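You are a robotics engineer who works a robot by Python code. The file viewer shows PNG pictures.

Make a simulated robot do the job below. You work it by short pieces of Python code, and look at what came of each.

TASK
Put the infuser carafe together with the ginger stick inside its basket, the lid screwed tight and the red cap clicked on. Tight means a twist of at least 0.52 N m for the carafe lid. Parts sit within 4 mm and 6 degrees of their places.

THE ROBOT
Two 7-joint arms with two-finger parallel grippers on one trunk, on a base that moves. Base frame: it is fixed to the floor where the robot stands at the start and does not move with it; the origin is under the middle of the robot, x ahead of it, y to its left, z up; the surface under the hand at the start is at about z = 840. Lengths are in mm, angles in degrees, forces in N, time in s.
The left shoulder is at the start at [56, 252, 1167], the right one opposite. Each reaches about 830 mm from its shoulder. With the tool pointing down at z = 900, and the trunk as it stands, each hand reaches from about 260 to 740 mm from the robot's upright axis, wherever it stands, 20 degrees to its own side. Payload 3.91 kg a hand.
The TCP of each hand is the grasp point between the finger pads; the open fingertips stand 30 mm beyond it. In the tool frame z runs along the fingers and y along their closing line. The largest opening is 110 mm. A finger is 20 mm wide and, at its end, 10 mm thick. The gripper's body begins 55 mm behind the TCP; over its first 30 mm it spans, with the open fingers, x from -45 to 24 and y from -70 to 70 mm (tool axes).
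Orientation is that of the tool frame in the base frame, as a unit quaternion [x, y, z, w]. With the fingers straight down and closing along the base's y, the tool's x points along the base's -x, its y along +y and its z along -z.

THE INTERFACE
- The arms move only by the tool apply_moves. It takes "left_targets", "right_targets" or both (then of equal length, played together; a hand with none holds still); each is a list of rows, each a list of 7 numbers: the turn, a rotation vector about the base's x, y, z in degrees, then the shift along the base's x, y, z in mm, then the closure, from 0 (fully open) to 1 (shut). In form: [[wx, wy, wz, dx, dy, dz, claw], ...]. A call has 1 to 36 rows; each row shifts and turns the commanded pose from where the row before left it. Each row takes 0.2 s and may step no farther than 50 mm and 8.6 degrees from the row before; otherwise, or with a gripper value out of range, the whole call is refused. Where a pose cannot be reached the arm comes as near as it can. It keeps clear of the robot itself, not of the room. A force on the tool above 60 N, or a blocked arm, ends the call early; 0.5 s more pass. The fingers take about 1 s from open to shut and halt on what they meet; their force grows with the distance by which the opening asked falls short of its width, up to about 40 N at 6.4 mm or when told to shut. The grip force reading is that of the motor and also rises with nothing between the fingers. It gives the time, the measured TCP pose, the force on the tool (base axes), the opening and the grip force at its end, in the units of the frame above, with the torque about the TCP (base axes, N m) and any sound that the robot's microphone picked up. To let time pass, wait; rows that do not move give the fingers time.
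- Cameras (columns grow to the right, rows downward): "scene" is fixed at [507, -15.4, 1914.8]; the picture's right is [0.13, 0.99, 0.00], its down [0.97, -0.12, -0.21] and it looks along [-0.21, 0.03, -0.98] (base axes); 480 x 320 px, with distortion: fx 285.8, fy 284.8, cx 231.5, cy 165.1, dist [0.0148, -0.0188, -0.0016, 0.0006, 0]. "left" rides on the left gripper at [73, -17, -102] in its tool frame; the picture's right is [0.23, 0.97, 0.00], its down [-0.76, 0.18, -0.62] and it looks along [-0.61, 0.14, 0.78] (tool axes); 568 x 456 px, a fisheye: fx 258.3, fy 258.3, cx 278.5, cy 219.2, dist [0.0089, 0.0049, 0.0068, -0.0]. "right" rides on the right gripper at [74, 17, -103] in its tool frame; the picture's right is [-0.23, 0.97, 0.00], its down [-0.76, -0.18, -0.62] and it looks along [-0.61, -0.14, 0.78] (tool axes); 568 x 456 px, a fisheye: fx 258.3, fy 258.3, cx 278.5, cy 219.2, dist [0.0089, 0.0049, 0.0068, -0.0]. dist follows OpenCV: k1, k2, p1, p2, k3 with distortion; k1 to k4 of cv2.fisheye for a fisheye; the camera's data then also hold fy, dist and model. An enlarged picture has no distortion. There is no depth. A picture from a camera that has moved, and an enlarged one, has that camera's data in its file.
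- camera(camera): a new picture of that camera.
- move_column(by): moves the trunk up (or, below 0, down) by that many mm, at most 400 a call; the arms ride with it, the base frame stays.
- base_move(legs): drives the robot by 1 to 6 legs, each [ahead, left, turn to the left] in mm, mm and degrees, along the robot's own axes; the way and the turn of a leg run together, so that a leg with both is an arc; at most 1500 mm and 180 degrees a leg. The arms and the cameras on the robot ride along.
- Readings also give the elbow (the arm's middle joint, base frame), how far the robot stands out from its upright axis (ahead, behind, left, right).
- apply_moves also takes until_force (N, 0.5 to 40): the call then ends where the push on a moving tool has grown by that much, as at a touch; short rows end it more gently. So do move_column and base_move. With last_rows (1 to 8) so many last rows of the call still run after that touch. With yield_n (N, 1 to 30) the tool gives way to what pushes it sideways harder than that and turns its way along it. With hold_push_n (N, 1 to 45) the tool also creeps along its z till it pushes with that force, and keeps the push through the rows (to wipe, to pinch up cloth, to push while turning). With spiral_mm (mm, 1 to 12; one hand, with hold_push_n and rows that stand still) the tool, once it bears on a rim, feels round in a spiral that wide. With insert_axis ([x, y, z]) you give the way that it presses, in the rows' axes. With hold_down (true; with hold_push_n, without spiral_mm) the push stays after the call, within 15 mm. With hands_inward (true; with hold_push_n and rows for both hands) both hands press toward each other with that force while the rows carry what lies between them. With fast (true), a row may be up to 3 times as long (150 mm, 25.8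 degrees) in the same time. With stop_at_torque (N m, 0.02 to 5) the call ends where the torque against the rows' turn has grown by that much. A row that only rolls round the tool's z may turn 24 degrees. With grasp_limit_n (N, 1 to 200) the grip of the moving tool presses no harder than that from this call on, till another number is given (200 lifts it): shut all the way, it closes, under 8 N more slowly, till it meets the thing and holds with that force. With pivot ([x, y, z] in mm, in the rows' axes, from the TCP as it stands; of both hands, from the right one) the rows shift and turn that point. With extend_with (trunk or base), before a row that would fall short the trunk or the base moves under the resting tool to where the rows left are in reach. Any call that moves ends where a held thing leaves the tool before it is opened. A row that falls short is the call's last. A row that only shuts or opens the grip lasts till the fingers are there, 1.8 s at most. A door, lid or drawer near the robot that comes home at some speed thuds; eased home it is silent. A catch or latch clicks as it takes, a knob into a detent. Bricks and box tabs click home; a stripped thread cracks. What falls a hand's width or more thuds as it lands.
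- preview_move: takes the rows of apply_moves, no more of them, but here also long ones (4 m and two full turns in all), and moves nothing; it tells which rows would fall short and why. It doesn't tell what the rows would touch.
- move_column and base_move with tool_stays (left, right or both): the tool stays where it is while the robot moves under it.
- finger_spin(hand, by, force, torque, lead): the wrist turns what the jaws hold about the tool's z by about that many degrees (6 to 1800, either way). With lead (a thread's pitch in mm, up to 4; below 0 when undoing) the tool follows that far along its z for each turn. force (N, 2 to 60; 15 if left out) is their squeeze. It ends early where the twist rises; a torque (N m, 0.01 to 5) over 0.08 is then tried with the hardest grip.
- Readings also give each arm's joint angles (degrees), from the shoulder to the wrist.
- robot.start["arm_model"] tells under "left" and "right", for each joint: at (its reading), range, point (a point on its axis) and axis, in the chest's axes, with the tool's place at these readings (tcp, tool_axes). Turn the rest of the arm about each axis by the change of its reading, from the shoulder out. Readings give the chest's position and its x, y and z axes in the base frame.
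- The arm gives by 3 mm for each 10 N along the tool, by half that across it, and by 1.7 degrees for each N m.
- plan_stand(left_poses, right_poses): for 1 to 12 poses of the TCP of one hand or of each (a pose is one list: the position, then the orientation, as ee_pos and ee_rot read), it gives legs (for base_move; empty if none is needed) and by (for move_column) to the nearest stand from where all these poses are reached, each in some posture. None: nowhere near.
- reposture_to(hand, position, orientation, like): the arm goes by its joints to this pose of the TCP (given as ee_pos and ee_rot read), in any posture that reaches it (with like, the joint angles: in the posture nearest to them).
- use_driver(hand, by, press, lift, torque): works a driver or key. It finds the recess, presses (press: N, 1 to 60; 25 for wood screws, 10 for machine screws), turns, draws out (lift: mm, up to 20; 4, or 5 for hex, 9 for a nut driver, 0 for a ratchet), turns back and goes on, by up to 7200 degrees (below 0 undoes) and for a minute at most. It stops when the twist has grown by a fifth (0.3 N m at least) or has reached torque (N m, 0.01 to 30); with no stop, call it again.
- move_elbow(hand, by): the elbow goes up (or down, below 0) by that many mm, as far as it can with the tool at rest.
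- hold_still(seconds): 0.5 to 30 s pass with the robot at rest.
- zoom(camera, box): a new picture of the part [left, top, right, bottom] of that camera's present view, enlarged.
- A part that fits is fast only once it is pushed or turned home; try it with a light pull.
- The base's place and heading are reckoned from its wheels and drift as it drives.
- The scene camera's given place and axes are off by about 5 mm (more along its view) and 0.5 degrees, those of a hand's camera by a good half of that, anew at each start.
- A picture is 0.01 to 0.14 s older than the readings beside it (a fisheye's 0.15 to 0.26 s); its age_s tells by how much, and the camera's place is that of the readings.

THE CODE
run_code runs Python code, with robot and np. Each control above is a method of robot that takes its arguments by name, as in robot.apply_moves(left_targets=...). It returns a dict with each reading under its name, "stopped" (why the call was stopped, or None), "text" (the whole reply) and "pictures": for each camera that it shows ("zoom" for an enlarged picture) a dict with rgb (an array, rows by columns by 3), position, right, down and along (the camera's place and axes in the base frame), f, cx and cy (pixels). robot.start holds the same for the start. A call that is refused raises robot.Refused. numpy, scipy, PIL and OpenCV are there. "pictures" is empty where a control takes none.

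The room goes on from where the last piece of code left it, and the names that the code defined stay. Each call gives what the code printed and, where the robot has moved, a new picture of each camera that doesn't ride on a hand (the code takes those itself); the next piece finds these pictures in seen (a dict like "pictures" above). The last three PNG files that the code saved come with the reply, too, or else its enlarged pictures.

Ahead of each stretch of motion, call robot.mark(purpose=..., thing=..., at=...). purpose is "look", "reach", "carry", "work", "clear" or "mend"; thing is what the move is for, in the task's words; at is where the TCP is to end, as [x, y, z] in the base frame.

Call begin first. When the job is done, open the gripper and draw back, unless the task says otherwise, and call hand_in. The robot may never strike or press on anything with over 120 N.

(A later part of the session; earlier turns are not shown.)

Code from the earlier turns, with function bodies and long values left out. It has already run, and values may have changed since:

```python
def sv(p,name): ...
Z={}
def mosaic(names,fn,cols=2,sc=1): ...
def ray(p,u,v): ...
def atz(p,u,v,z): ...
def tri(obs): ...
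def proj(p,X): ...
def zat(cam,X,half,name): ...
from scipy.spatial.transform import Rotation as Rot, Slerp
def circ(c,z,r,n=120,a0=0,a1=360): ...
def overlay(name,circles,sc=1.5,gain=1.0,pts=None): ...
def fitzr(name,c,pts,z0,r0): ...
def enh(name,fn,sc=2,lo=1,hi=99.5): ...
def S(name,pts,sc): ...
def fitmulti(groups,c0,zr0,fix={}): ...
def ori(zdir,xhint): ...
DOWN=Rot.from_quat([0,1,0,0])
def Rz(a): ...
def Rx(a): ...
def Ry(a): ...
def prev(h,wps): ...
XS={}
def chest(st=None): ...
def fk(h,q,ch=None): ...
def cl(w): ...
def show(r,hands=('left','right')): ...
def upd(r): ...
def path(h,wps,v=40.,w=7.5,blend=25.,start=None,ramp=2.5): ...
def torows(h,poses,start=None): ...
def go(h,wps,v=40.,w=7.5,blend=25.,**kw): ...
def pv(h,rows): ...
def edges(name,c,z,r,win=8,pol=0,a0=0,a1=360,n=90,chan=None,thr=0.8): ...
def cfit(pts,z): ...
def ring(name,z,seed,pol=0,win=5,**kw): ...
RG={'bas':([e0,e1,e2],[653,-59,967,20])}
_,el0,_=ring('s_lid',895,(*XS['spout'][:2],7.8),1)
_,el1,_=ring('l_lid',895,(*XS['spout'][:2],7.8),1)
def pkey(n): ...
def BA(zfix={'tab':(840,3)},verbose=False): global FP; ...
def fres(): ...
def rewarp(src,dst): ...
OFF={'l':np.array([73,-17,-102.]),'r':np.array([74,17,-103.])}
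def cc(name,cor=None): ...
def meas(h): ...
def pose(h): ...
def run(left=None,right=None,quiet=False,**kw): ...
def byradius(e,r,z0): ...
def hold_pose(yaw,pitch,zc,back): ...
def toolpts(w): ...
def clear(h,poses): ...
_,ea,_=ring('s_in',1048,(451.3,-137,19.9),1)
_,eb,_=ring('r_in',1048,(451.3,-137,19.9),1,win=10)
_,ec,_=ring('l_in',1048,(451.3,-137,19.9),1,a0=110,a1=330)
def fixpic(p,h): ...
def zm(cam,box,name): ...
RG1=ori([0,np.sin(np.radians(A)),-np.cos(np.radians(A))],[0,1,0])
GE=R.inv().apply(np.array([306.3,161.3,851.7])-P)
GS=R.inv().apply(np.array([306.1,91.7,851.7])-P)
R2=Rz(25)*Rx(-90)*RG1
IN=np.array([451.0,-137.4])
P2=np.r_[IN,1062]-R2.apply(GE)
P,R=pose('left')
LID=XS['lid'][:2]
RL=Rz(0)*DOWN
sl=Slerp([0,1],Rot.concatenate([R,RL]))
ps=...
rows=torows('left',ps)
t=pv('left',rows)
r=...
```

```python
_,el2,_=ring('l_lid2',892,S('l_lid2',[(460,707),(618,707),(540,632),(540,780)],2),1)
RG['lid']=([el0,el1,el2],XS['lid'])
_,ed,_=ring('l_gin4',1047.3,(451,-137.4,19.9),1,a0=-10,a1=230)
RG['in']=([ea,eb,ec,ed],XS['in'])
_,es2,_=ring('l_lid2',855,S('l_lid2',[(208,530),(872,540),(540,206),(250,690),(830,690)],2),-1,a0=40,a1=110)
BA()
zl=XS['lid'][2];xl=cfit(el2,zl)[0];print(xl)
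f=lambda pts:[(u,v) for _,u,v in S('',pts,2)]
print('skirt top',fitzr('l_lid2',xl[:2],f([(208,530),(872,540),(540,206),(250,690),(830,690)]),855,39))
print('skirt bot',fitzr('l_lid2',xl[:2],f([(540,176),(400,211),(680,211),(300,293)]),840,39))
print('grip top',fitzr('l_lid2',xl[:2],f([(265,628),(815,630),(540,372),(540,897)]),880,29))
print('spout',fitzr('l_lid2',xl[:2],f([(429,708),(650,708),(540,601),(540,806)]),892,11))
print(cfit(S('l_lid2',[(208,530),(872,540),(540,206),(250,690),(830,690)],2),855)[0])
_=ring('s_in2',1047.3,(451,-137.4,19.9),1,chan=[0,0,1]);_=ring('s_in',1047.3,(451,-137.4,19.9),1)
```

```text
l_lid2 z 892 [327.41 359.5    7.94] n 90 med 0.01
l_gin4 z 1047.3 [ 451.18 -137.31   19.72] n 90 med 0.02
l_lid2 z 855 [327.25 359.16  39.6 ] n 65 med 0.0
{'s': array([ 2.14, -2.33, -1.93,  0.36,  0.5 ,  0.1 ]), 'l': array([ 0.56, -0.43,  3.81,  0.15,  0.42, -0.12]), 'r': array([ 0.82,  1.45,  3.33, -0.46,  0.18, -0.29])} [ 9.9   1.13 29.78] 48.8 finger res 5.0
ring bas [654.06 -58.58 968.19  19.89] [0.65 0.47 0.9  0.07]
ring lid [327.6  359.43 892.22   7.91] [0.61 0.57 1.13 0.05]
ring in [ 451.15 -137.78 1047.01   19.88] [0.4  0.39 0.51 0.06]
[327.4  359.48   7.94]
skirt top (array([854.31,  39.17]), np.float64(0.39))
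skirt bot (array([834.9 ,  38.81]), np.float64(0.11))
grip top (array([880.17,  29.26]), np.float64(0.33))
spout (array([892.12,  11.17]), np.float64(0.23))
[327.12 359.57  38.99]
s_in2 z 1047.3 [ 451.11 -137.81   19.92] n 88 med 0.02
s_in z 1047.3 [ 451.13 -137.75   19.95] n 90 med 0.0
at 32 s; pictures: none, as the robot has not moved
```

```python
robot.mark(purpose='reach',thing='lid',at=[327.4,359.5,889.5])
r=run(left=torows('left',path('left',[([327.4,359.5,889.5],None,cl(72))],v=20))+[[0,0,0,0,0,0,cl(72)],[0,0,0,0,0,0,1.]],grasp_limit_n=25)
P,R=pose('left');zat('left',P+[0,0,-20],100,'l_lid3');enh('l_lid3','a.png',1.5)
_,e,_=ring('l_lid3',892,(P[0],P[1],7.92),1,win=10);print(byradius(e,7.93,892)-Z['l_lid3']['tool'][0])
CAR=np.array([451.2,-137.4])
def hold_pose(yaw,pitch,zc,back):
    d=Rz(yaw).apply([0,np.cos(np.radians(pitch)),-np.sin(np.radians(pitch))])
    return np.r_[CAR,zc]-d*back,ori(d,[0,0,1])
HOLD=hold_pose(5,20,932,14)
psr=path('right',[(HOLD[0],HOLD[1],0.)],v=22);print(HOLD[0],clear('right',psr),'cam',HOLD[0]+HOLD[1].apply(OFF['r']),'wrist',HOLD[0]+HOLD[1].apply([0,0,-190]))
print(pv('right',torows('right',psr)))
for yaw in (60,75,85,95):
    print(yaw,prev('left',[(P+[0,0,150],Rz(10)*DOWN),([451,-137,1125],Rz(yaw)*DOWN),([451,-137,1070],Rz(yaw)*DOWN)]+[([451,-137,1070],Rz(yaw-a)*DOWN) for a in (100,200,270,300,320,335)]))
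```

```text
t 34.8 stopped: None
left pos [327.6, 357.8, 892.2] rot [0.0, 1.0, 0.001, 0.001] F [2.0, 0.4, 5.2] T [-0.05, 0.11, 0.02] w 56.5 gf 22.6 
   q [103.2, 83.3, -97.0, 134.4, 76.6, -78.4, 52.7] elb [124.4, 580.9, 1151.8]
   left_mean force : [0.69, -0.13, 2.84]
   right_mean force : [-0.01, 0.03, 0.04]
   left joints allow a turn about the tool's z of : [220.0, -120.0]
left cmd [327.4 359.5 889.5] meas-cmd [ 0.2 -1.7  2.7] [ 0.11 -0.11  0.  ]
l_lid3 z 892 [326.8  358.33   7.92] n 90 med 0.01
[-0.59 -0.56  1.44]
[ 452.35 -150.51  936.79] {'yel': (20.1, 6), 'car': (8.9, 6), 'cap': (53.8, 6), 'gb': (30.2, 4)} cam [ 475.51 -220.23 1041.55] wrist [ 467.91 -328.37 1001.77]
every row is in reach
60 left hand would fall short: row 8, 9 (row 8: joint 7 at its end (1 is at the shoulder); short by 0.0 mm and 7.0 degrees; another posture of the arm reaches the last pose; with extend_with the robot looks for a place from which the rows are in reach)
75 left hand would fall short: row 9 (row 9: joint 7 at its end (1 is at the shoulder); short by 0.0 mm and 7.0 degrees; another posture of the arm reaches the last pose; with extend_with the robot looks for a place from which the rows are in reach)
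85 every row is in reach
95 left hand would fall short: row 2, 3 (row 2: the arm would meet the robot's body; short by 3.0 mm and 0.0 degrees; another posture of the arm reaches the last pose; with extend_with the robot looks for a place from which the rows are in reach)
at 35 s; pictures: scene, a.png
```

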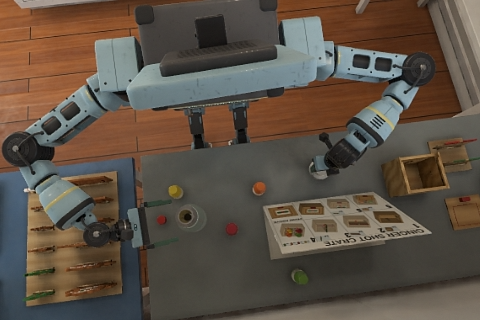

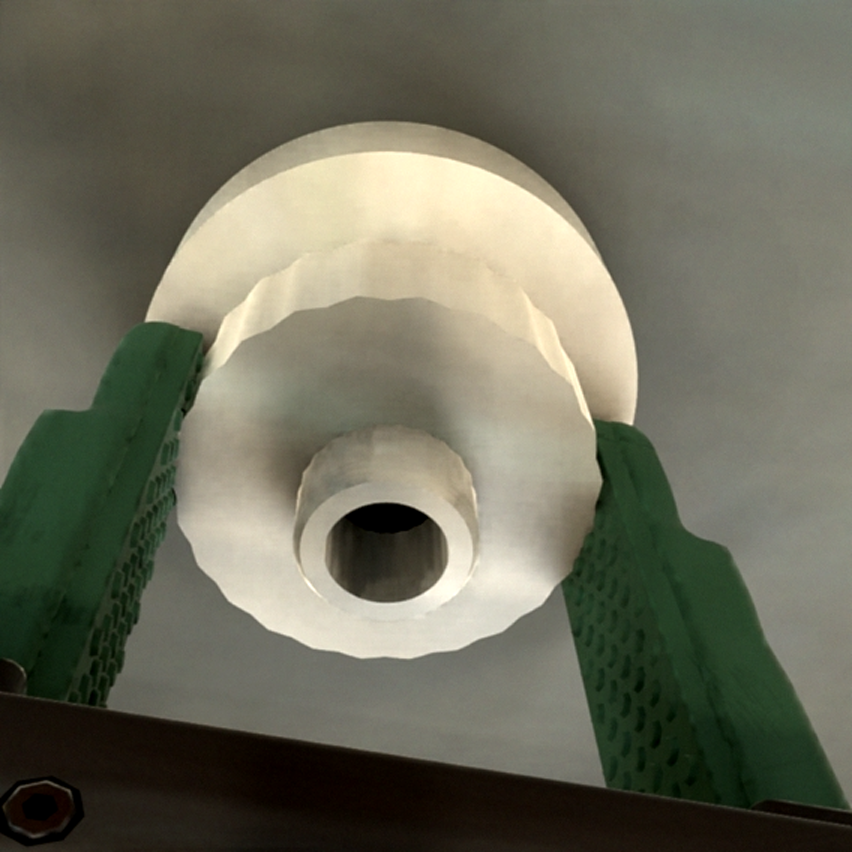

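```python
robot.mark(purpose='reach',thing='carafe',at=[float(a) for a in HOLD[0]])
r=run(right=torows('right',psr)+[[0,0,0,0,0,0,0.]])
zat('scene',[451,-150,1000],30,'s_h1');P,R=pose('right')
pts=[P+R.apply([x,s*56,30]) for x in(-10,10) for s in(-1,1)]
Z['r_full']=robot.camera(camera='right')['pictures']['right']
mosaic([overlay('s_h1',[(CAR,932,45.8),(CAR,1047.2,19.9)],2,1.6,pts),'r_full'],'a.png')
```

```text
t 36.5 stopped: None
right pos [454.0, -148.8, 937.9] rot [0.552, 0.605, 0.386, -0.424] F [-0.1, -0.2, -0.8] T [-0.02, -0.01, -0.03] w 108.6 gf 0.0 
   q [93.5, 57.9, -91.7, 101.7, -27.4, 46.9, -93.6] elb [245.3, -518.0, 1093.7]
   right joints allow a turn about the tool's z of : [300.0, -90.0]
right cmd [ 452.35 -150.51  936.79] meas-cmd [1.65 1.71 1.11] [-0.01  0.06  0.29]
at 37 s; pictures: scene, a.png
```

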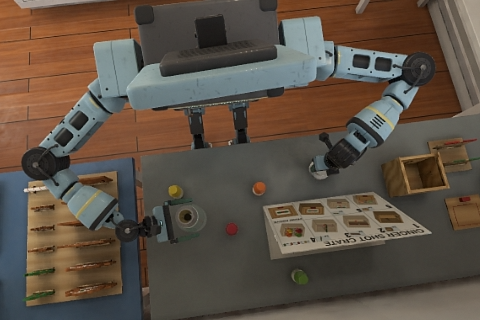

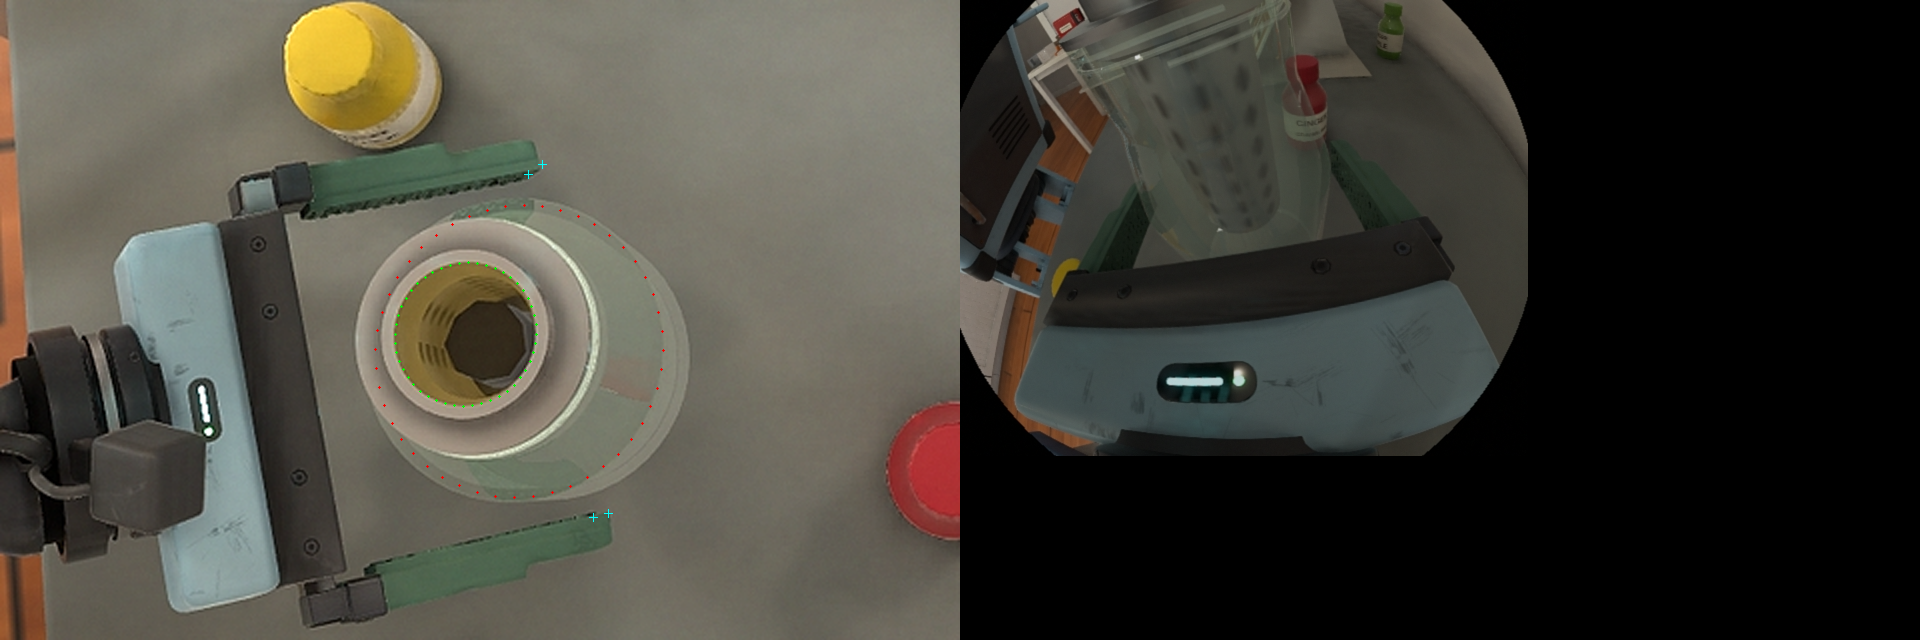

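```python
r=run(right=[[0,0,0,0,0,0,1.]],grasp_limit_n=32)
zat('scene',[451,-137,1050],27,'s_in3')
_,_,x=ring('s_in3',1047.3,(451,-137.4,19.9),1,chan=[0,0,1],win=6)
P,R=pose('left');YL=80
TG=np.array([x[0],x[1]+.35])
ps=path('left',[(P+[0,-8,110],Rz(10)*DOWN,None),([385,90,1115],Rz(50)*DOWN,None),([TG[0],TG[1],1118],Rz(YL)*DOWN,None)],v=40,w=8,blend=60)
print(len(ps),clear('left',ps));rows=torows('left',ps);print(pv('left',rows))
for p,_,_ in ps: print(p)
```

```text
t 37.5 stopped: None
right pos [453.8, -149.1, 937.8] rot [0.552, 0.606, 0.386, -0.423] F [-0.5, 0.4, -0.5] T [0.0, 0.06, 0.02] w 93.6 gf 31.8 
   q [93.5, 58.0, -91.7, 101.7, -27.4, 46.9, -93.7] elb [245.3, -518.0, 1093.7]
   left_mean force : [1.32, 0.61, 5.19]
   right_mean force : [0.02, 0.4, -0.03]
   right joints allow a turn about the tool's z of : [300.0, -90.0]
right cmd [ 452.35 -150.51  936.79] meas-cmd [1.45 1.41 1.01] [-0.12 -0.06  0.31]
s_in3 z 1047.3 [ 451.12 -137.81   19.92] n 88 med 0.01
19 {'car': (38.6, 16), 'lid': (0.0, 0), 'table': (26.2, 0)}
every row is in reach
[327.4  358.94 897.18]
[327.4  357.27 920.2 ]
[327.87 352.53 957.17]
[330.4  339.15 987.82]
[ 335.15  316.56 1011.76]
[ 342.1   284.76 1028.98]
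[ 349.7   250.26 1044.22]
[ 357.3   215.75 1059.46]
[ 364.9   181.24 1074.7 ]
[ 372.5   146.73 1089.94]
[ 380.62  111.82 1102.76]
[ 389.66   76.2  1111.23]
[ 399.62   39.85 1115.39]
[ 410.31    2.95 1116.15]
[ 421.05  -34.   1116.64]
[ 431.79  -70.95 1117.12]
[ 442.53 -107.9  1117.61]
[ 448.97 -130.07 1117.9 ]
[ 451.12 -137.46 1118.  ]
at 38 s; pictures: scene, 185_zoom.png
```

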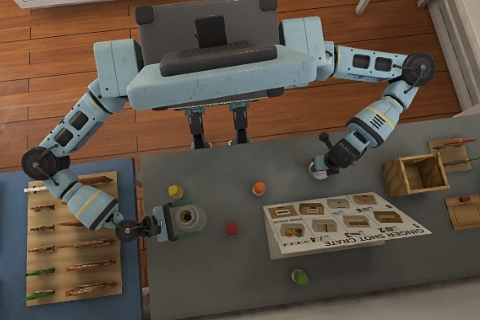

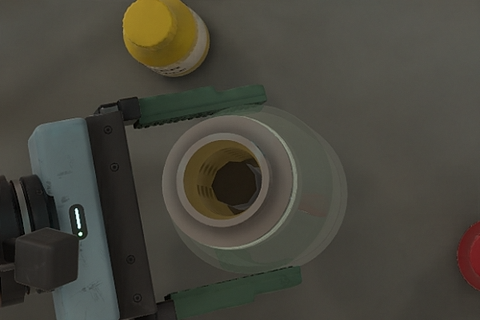

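```python
robot.mark(purpose='carry',thing='lid',at=[float(TG[0]),float(TG[1]),1073])
r=run(left=rows)
P,R=pose('left');zat('left',P+[0,0,-45],95,'l_lid4')
_,e,_=ring('l_lid4',P[2]+1.5,(P[0],P[1],7.92),1,win=10);sp=byradius(e,7.93,P[2]);print(sp,sp-Z['l_lid4']['tool'][0])
zat('right',[451,-137,1030],110,'r_lid4')
mosaic([overlay('l_lid4',[(TG,1032,33.2),(TG,962,46),(TG,841,45.8),(sp,sp[2]-37.7,39.1)],1.6,1.2),overlay('r_lid4',[(TG,1032,33.2)],1.6,1.5)],'a.png')
```

```text
t 41.8 stopped: None
left pos [451.1, -137.9, 1116.9] rot [-0.643, 0.765, 0.002, 0.002] F [-0.3, 0.3, -0.2] T [0.01, -0.01, 0.01] w 56.3 gf 22.2 
   q [131.4, -12.2, -87.1, 64.4, 105.9, -96.8, 158.1] elb [358.8, 153.6, 1264.7]
   left joints allow a turn about the tool's z of : [330.0, -10.0]
left cmd [ 451.12 -137.46 1118.  ] meas-cmd [-0.02 -0.44 -1.1 ] [ 0.32 -0.03  0.1 ]
l_lid4 z 1119.5 [ 451.34 -138.43    7.92] n 78 med 0.02
[ 451.34 -138.38 1119.44] [ 0.23 -0.77  1.82]
at 42 s; pictures: scene, a.png
```

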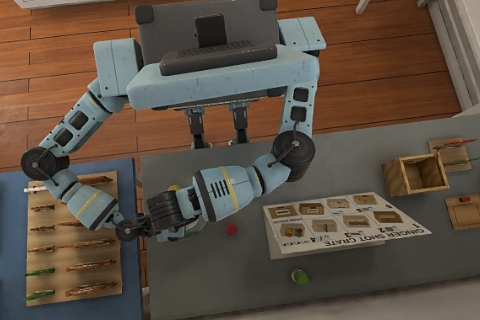

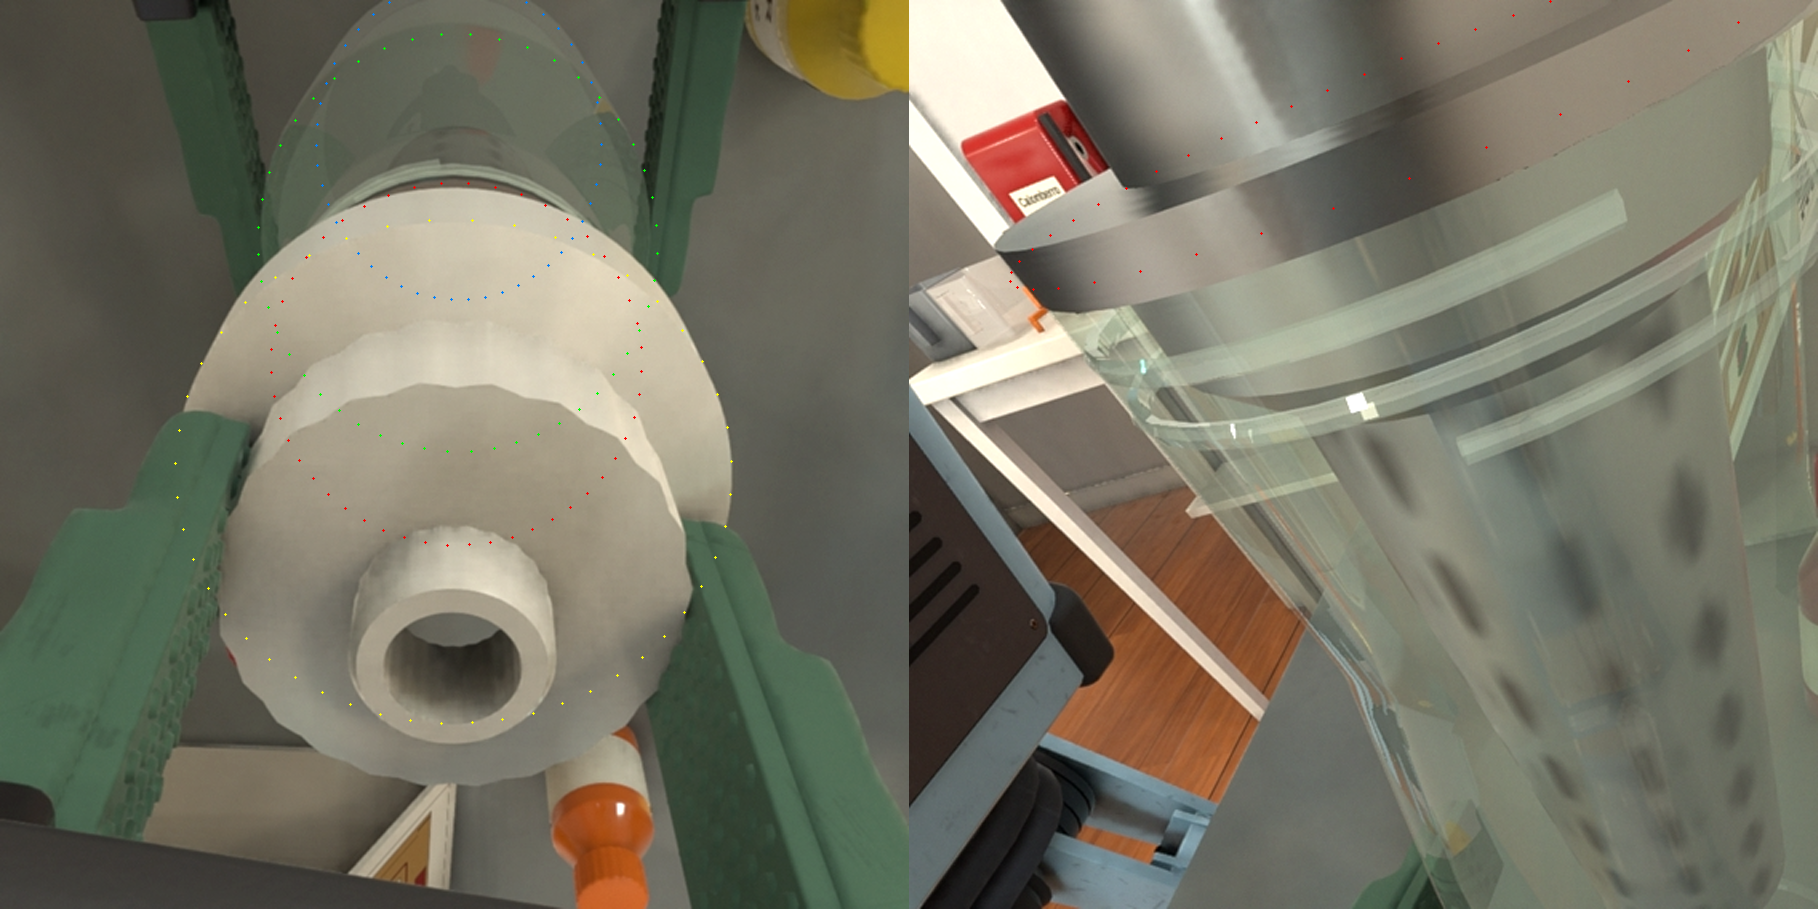

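```python
P,R=pose('left');LX=np.array([P[0]-.1,P[1]+.5])
r=go('left',[([LX[0],LX[1],1090],None,None)],v=15)
r=run(left=[[0,0,0,0,0,-2.,1.]]*12,until_force=5)
zat('right',[451,-137,1025],110,'r_lid5');P,R=pose('left');zat('left',P+[0,0,-45],95,'l_lid5')
mosaic([overlay('l_lid5',[],1.4,1.2),overlay('r_lid5',[],1.4,1.5)],'a.png')
```

```text
t 43.1 stopped: None
left pos [450.2, -138.6, 1090.6] rot [-0.643, 0.765, 0.002, 0.001] F [0.6, 0.6, 0.1] T [-0.02, 0.01, -0.04] w 56.3 gf 22.1 
   q [128.7, -11.6, -88.5, 66.9, 104.0, -94.5, 159.3] elb [363.8, 157.2, 1252.2]
   left joints allow a turn about the tool's z of : [330.0, -10.0]
left cmd [ 451.02 -136.96 1090.  ] meas-cmd [-0.82 -1.64  0.6 ] [0.25 0.06 0.1 ]
t 45.5 stopped: stopped in row 10 (left hand): the force on the tool changed by as much as was asked; the commanded pose now lies on the row's line, as far along as the tool got
left pos [451.7, -137.7, 1077.3] rot [-0.643, 0.766, 0.003, 0.003] F [-0.1, 2.4, 0.3] T [0.02, -0.02, -0.02] w 56.3 gf 22.2 
   q [127.3, -11.4, -89.2, 67.8, 102.9, -93.6, 159.8] elb [366.4, 157.6, 1242.8]
   left joints allow a turn about the tool's z of : [330.0, -10.0]
   stopped in row 10 (left hand) : the force on the tool changed by as much as was asked; the commanded pose now lies on the row's line, as far along as the tool got
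left cmd [ 451.7 -137.7 1077.3] meas-cmd [0. 0. 0.] [0. 0. 0.]
at 46 s; pictures: scene, a.png
```

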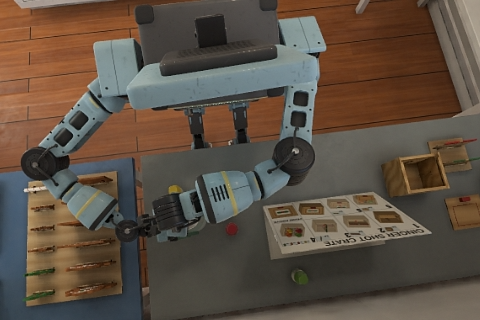

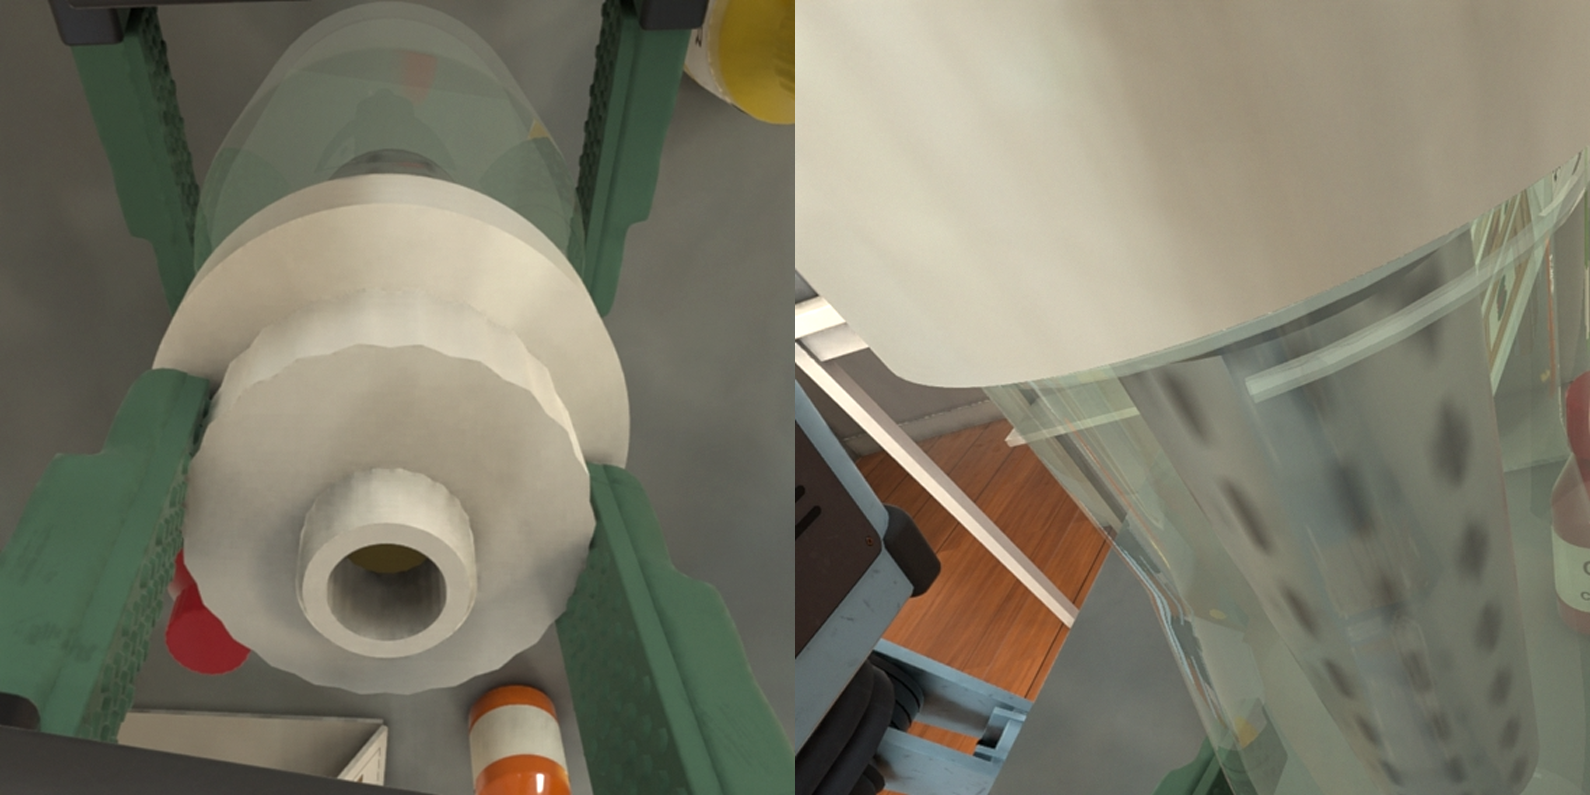

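```python
robot.mark(purpose='work',thing='lid',at=[451.1,-137.3,1072])
rows=[[0,0,-a,0,0,0,1.] for a in [5,10]+[15]*14+[10]*4+[8]*7]
print(len(rows),sum(r[2] for r in rows))
r=run(left=rows,hold_push_n=6,stop_at_torque=0.3);show(r,('right',))
def lidpics():
    zat('right',[451,-137,1025],110,'r_lid6');P,R=pose('left');zat('left',P+[0,0,-45],95,'l_lid6')
    mosaic([overlay('l_lid6',[],1.4,1.2),overlay('r_lid6',[],1.4,1.5)],'a.png')
lidpics()
```

```text
27 -321
t 51.4 stopped: None
left pos [450.7, -137.7, 1073.1] rot [0.862, -0.507, -0.001, -0.002] F [-0.1, 4.0, 5.4] T [0.22, 0.02, 0.07] w 56.3 gf 21.9 
   q [116.7, -12.5, -75.7, 68.1, 87.6, -104.0, -160.2] elb [373.2, 153.5, 1189.5]
   left joints allow a turn about the tool's z of : [10.0, -330.0]
left cmd [ 450.7 -137.7 1073.1] meas-cmd [0. 0. 0.] [0. 0. 0.]
t 51.4 stopped: None
right pos [453.8, -149.2, 937.9] rot [0.553, 0.605, 0.386, -0.423] F [1.2, -2.5, 0.2] T [-0.01, -0.05, -0.09] w 93.6 gf 31.9 
   q [94.4, 58.0, -93.2, 101.7, -26.4, 46.5, -94.5] elb [246.0, -518.8, 1100.5]
   left joints allow a turn about the tool's z of : [10.0, -330.0]
at 51 s; pictures: scene, a.png
```

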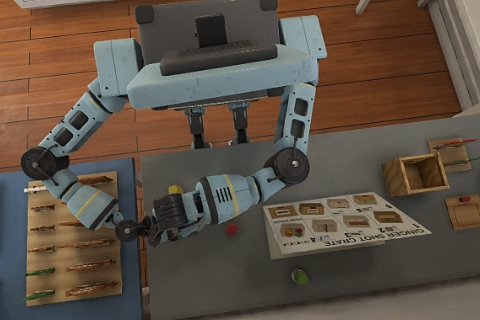

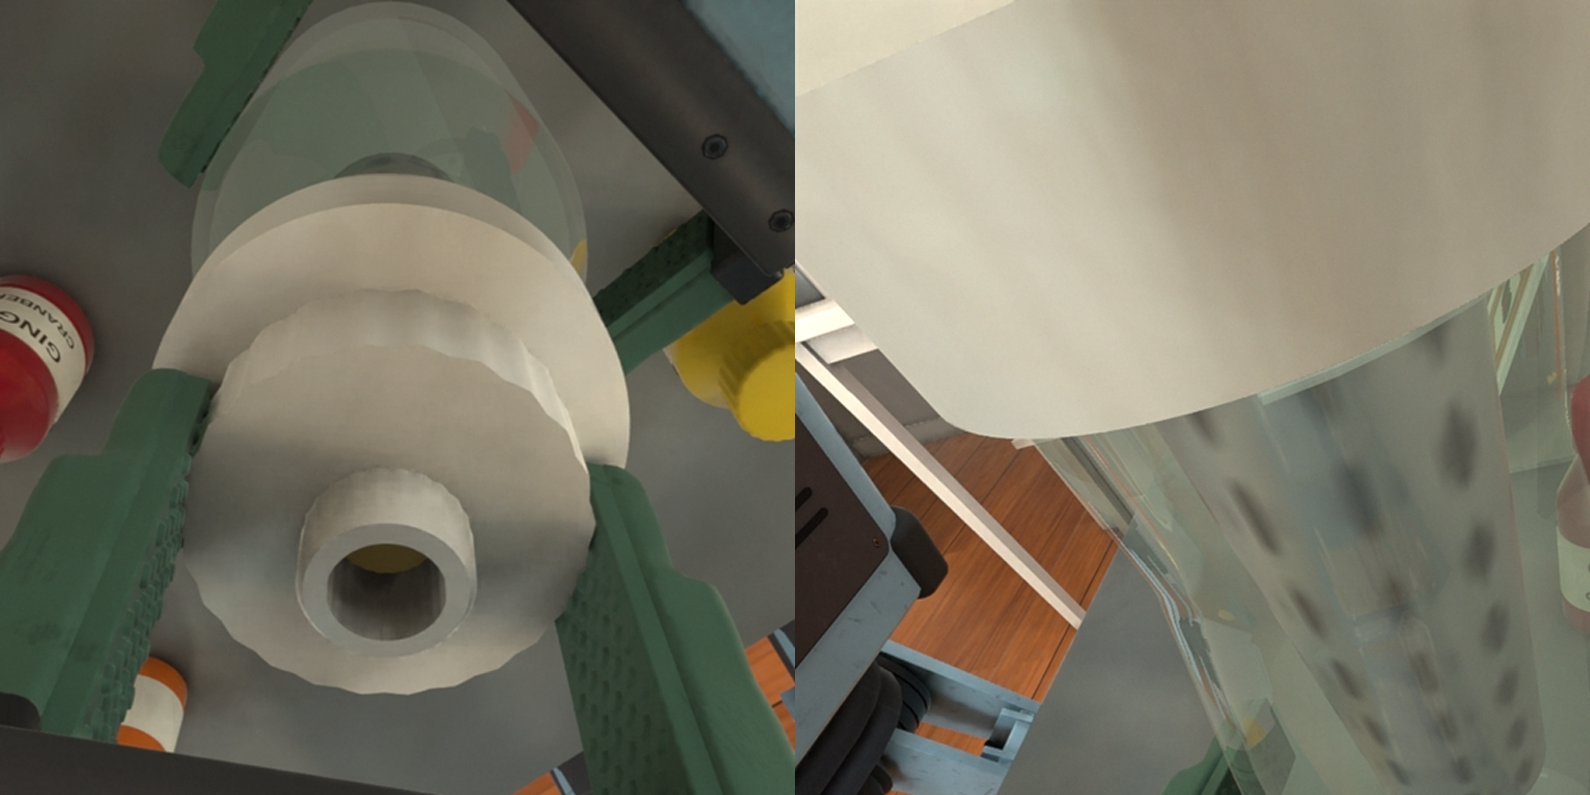

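```python
rows=[[0,0,0,0,0,0,cl(72)],[0,0,8,0,.6,2,cl(72)],[0,0,16,0,0,0,cl(72)]]+[[0,0,23,0,0,0,cl(72)]]*7+[[0,0,16,0,0,0,cl(72)],[0,0,6,0,0,0,cl(72)],[0,0,0,0,0,0,cl(72)],[0,0,0,0,0,0,1.]]
r=run(left=rows,grasp_limit_n=32)
if not r['stopped']:
    rows=[[0,0,-a,0,0,0,1.] for a in [4]+[7]*29]
    r=run(left=rows,hold_push_n=6,stop_at_torque=0.3);show(r,('right',))
lidpics()
```

```text
t 55.5 stopped: None
left pos [450.7, -137.9, 1073.0] rot [0.291, 0.957, 0.0, 0.003] F [1.6, 0.7, 2.9] T [0.09, 0.08, -0.03] w 56.9 gf 31.7 
   q [119.5, -11.7, -79.4, 68.5, 91.7, -100.8, 47.0] elb [371.7, 158.3, 1205.1]
   left_mean force : [1.03, 0.17, 0.53]
   right_mean force : [-0.62, 0.11, -0.12]
   left joints allow a turn about the tool's z of : [210.0, -120.0]
left cmd [ 450.7 -137.1 1075.1] meas-cmd [ 0.  -0.8 -2.1] [ 0.14 -0.23  0.1 ]
t 61.9 stopped: None
left pos [451.1, -137.3, 1070.1] rot [0.863, -0.505, -0.001, -0.002] F [0.8, 2.2, 5.4] T [0.03, 0.01, 0.07] w 56.9 gf 31.4 
   q [116.1, -12.5, -75.3, 68.3, 86.8, -104.3, -159.8] elb [375.5, 151.2, 1188.2]
   left joints allow a turn about the tool's z of : [10.0, -330.0]
left cmd [ 451.1 -137.3 1070.1] meas-cmd [0. 0. 0.] [0. 0. 0.]
t 61.9 stopped: None
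right pos [452.4, -150.0, 937.5] rot [0.554, 0.605, 0.386, -0.422] F [-1.0, -0.2, 0.0] T [-0.1, -0.04, -0.07] w 93.6 gf 31.7 
   q [94.5, 58.0, -93.3, 101.7, -26.4, 46.5, -94.5] elb [246.0, -518.8, 1100.5]
   left joints allow a turn about the tool's z of : [10.0, -330.0]
at 62 s; pictures: scene, a.png
```

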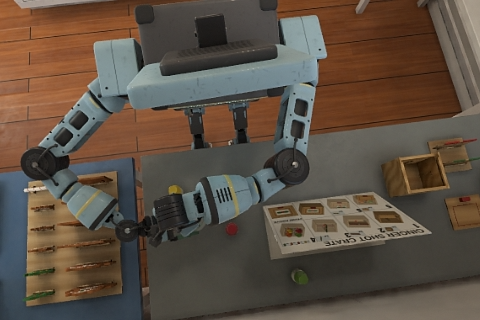

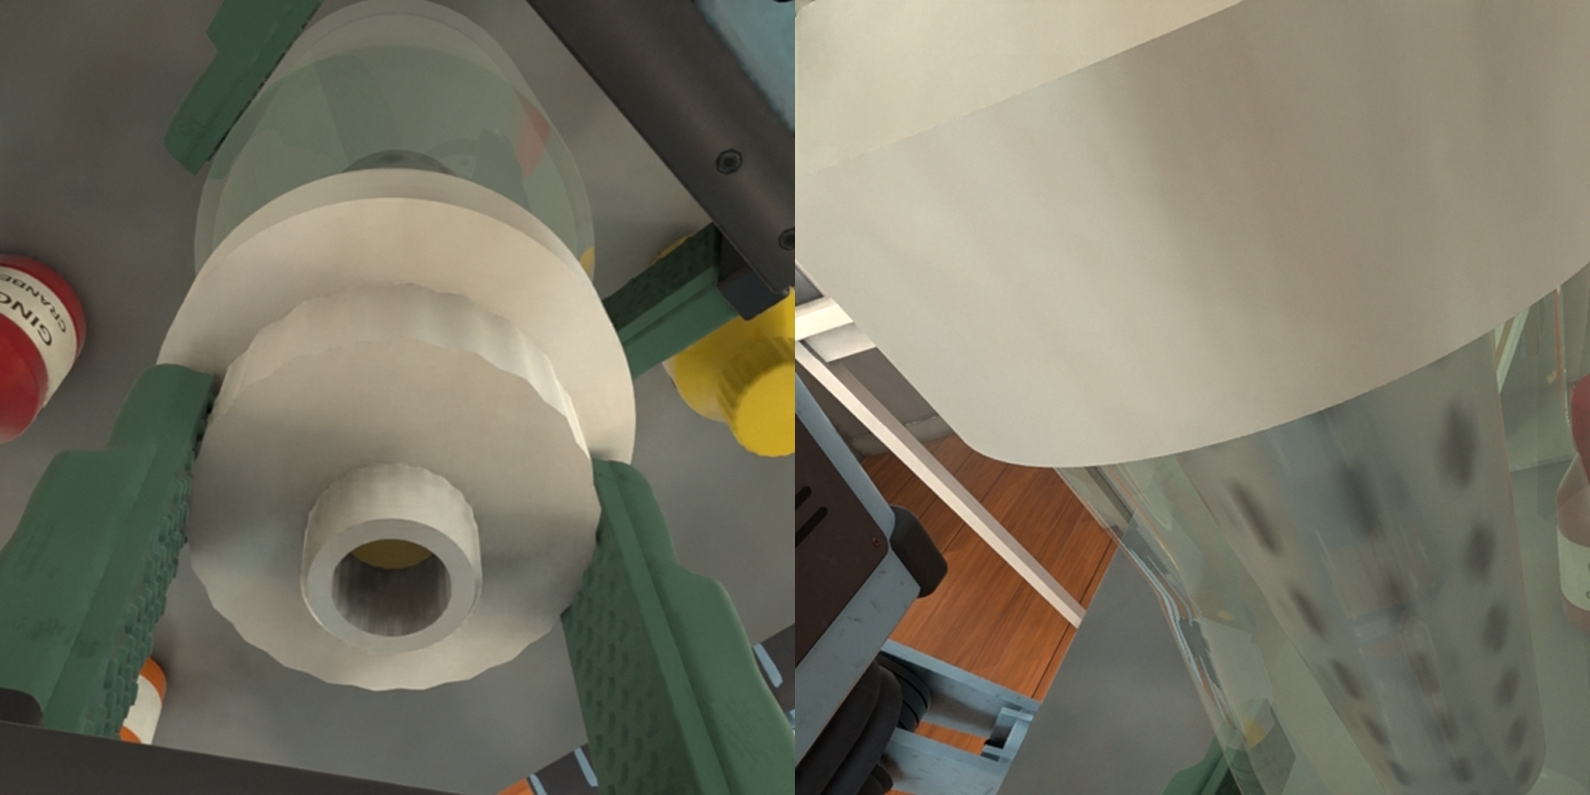

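```python
rows=[[0,0,0,0,0,0,cl(72)],[0,0,8,0.2,.3,2,cl(72)],[0,0,16,0,0,0,cl(72)]]+[[0,0,23,0,0,0,cl(72)]]*8+[[0,0,16,0,0,0,cl(72)],[0,0,6,0,0,0,cl(72)],[0,0,0,0,0,0,cl(72)],[0,0,0,0,0,0,1.]]
r=run(left=rows,grasp_limit_n=32)
if not r['stopped']:
    rows=[[0,0,-a,0,0,0,1.] for a in [4]+[6]*35]
    r=run(left=rows,hold_push_n=6,stop_at_torque=0.3);show(r,('right',))
lidpics()
```

```text
t 66.0 stopped: None
left pos [451.5, -137.1, 1070.0] rot [0.094, 0.996, -0.001, 0.003] F [0.1, -0.5, 0.6] T [-0.02, 0.02, 0.01] w 57.0 gf 30.0 
   q [125.0, -10.9, -87.0, 68.9, 99.7, -94.6, 69.6] elb [369.7, 157.5, 1229.9]
   left_mean force : [0.09, 0.39, 0.0]
   right_mean force : [-0.26, -0.09, -0.19]
   left joints allow a turn about the tool's z of : [240.0, -100.0]
left cmd [ 451.3 -137.  1072.1] meas-cmd [ 0.2 -0.1 -2.1] [ 0.03 -0.15 -0.11]
t 72.6 stopped: stopped in row 31 (left hand): the torque grew by the amount asked; the commanded pose is now the measured one
left pos [451.7, -136.9, 1068.3] rot [1.0, -0.031, -0.001, -0.001] F [-0.1, -0.1, 0.8] T [-0.05, 0.03, -0.42] w 56.8 gf 29.5 
   q [118.1, -11.8, -78.1, 68.6, 90.2, -101.8, -102.7] elb [372.4, 156.4, 1194.2]
   left joints allow a turn about the tool's z of : [70.0, -270.0]
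   stopped in row 31 (left hand) : the torque grew by the amount asked; the commanded pose is now the measured one
left cmd [ 451.7 -136.9 1068.3] meas-cmd [0. 0. 0.] [0. 0. 0.]
t 72.6 stopped: stopped in row 31 (left hand): the torque grew by the amount asked; the commanded pose is now the measured one
right pos [452.0, -150.2, 937.5] rot [0.55, 0.608, 0.383, -0.425] F [-0.4, 0.0, 0.2] T [-0.03, 0.01, 0.42] w 93.6 gf 31.6 
   q [94.8, 57.9, -93.3, 101.6, -26.6, 47.1, -94.3] elb [248.0, -517.1, 1097.5]
   left joints allow a turn about the tool's z of : [70.0, -270.0]
   stopped in row 31 (left hand) : the torque grew by the amount asked; the commanded pose is now the measured one
at 73 s; pictures: scene, a.png
```

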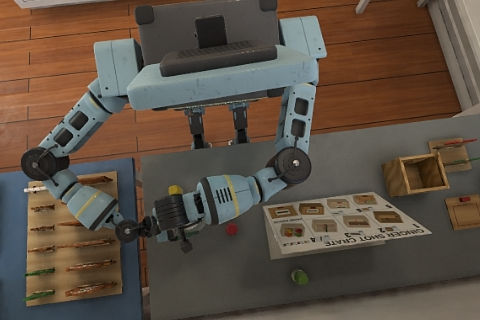

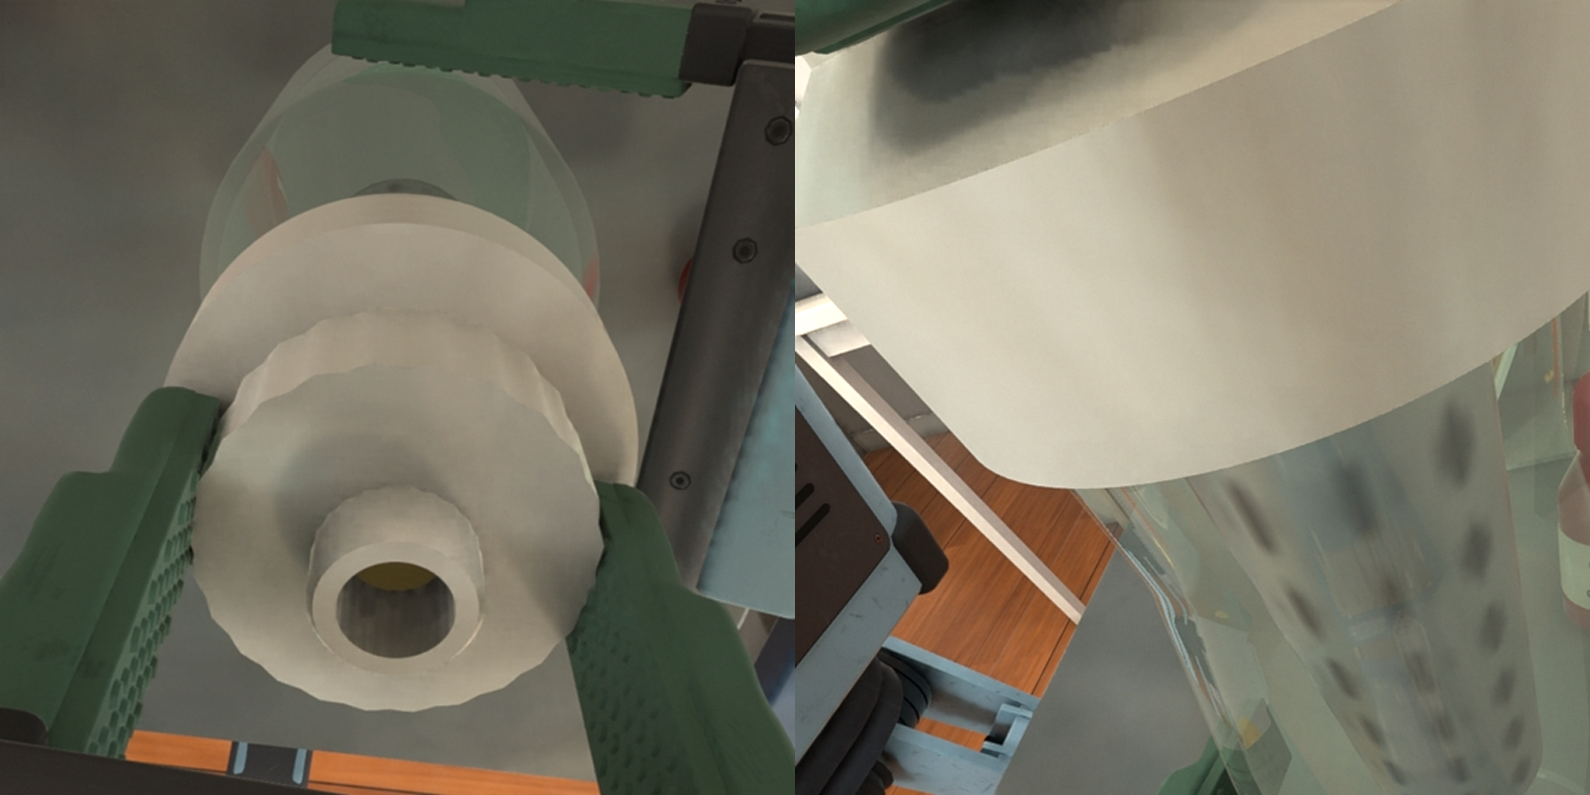

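```python
r=run(left=[[0,0,-1.,0,0,0,1.]]*7+[[0,0,0,0,0,0,1.]]*2,stop_at_torque=1.25);show(r,('right',))
```

```text
t 74.5 stopped: None
left pos [452.1, -136.6, 1070.3] rot [0.997, -0.078, -0.002, -0.002] F [-0.3, 1.5, 0.0] T [0.03, -0.02, 0.58] w 56.8 gf 29.3 
   q [120.8, -11.4, -81.4, 68.4, 93.8, -99.3, -108.2] elb [375.3, 156.6, 1208.3]
   left_mean force : [-0.12, 1.14, -0.14]
   right_mean force : [-0.77, 1.24, -0.38]
   left joints allow a turn about the tool's z of : [60.0, -280.0]
left cmd [ 451.7 -136.9 1068.3] meas-cmd [0.4 0.3 2. ] [0.12 0.11 1.6 ]
t 74.5 stopped: None
right pos [452.5, -150.5, 936.4] rot [0.56, 0.599, 0.39, -0.419] F [-0.1, 1.5, -0.1] T [0.07, -0.01, -0.53] w 93.6 gf 32.1 
   q [94.8, 58.6, -93.3, 102.9, -26.7, 44.8, -93.6] elb [242.4, -519.0, 1097.1]
   left_mean force : [-0.12, 1.14, -0.14]
   right_mean force : [-0.77, 1.24, -0.38]
   left joints allow a turn about the tool's z of : [60.0, -280.0]
at 75 s; pictures: scene
```

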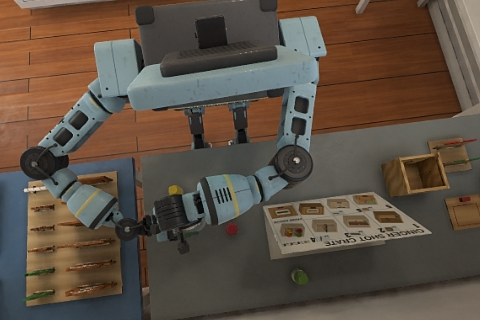

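```python
r=run(left=[[0,0,-1.,0,0,0,1.]]*5+[[0,0,0,0,0,0,1.]]*2,stop_at_torque=0.35);show(r,('right',));lidpics()
```

```text
t 76.4 stopped: None
left pos [452.2, -137.1, 1070.4] rot [0.993, -0.12, -0.001, -0.002] F [-0.4, 2.3, 0.3] T [0.04, -0.02, 0.78] w 56.8 gf 29.5 
   q [120.6, -11.6, -81.2, 68.2, 93.5, -99.6, -113.1] elb [373.8, 156.7, 1208.8]
   left_mean force : [0.17, 1.65, 0.19]
   right_mean force : [-0.34, 0.6, -0.08]
   left joints allow a turn about the tool's z of : [50.0, -280.0]
left cmd [ 451.7 -136.9 1068.3] meas-cmd [ 0.5 -0.2  2.1] [ 0.11 -0.    1.77]
t 76.4 stopped: None
right pos [452.6, -150.8, 936.4] rot [0.561, 0.597, 0.392, -0.418] F [-1.0, -0.4, 0.4] T [0.1, -0.03, -0.77] w 93.6 gf 31.8 
   q [94.7, 58.8, -93.2, 103.0, -26.6, 44.5, -93.7] elb [242.6, -520.8, 1096.4]
   left_mean force : [0.17, 1.65, 0.19]
   right_mean force : [-0.34, 0.6, -0.08]
   left joints allow a turn about the tool's z of : [50.0, -280.0]
at 76 s; pictures: scene, a.png
```

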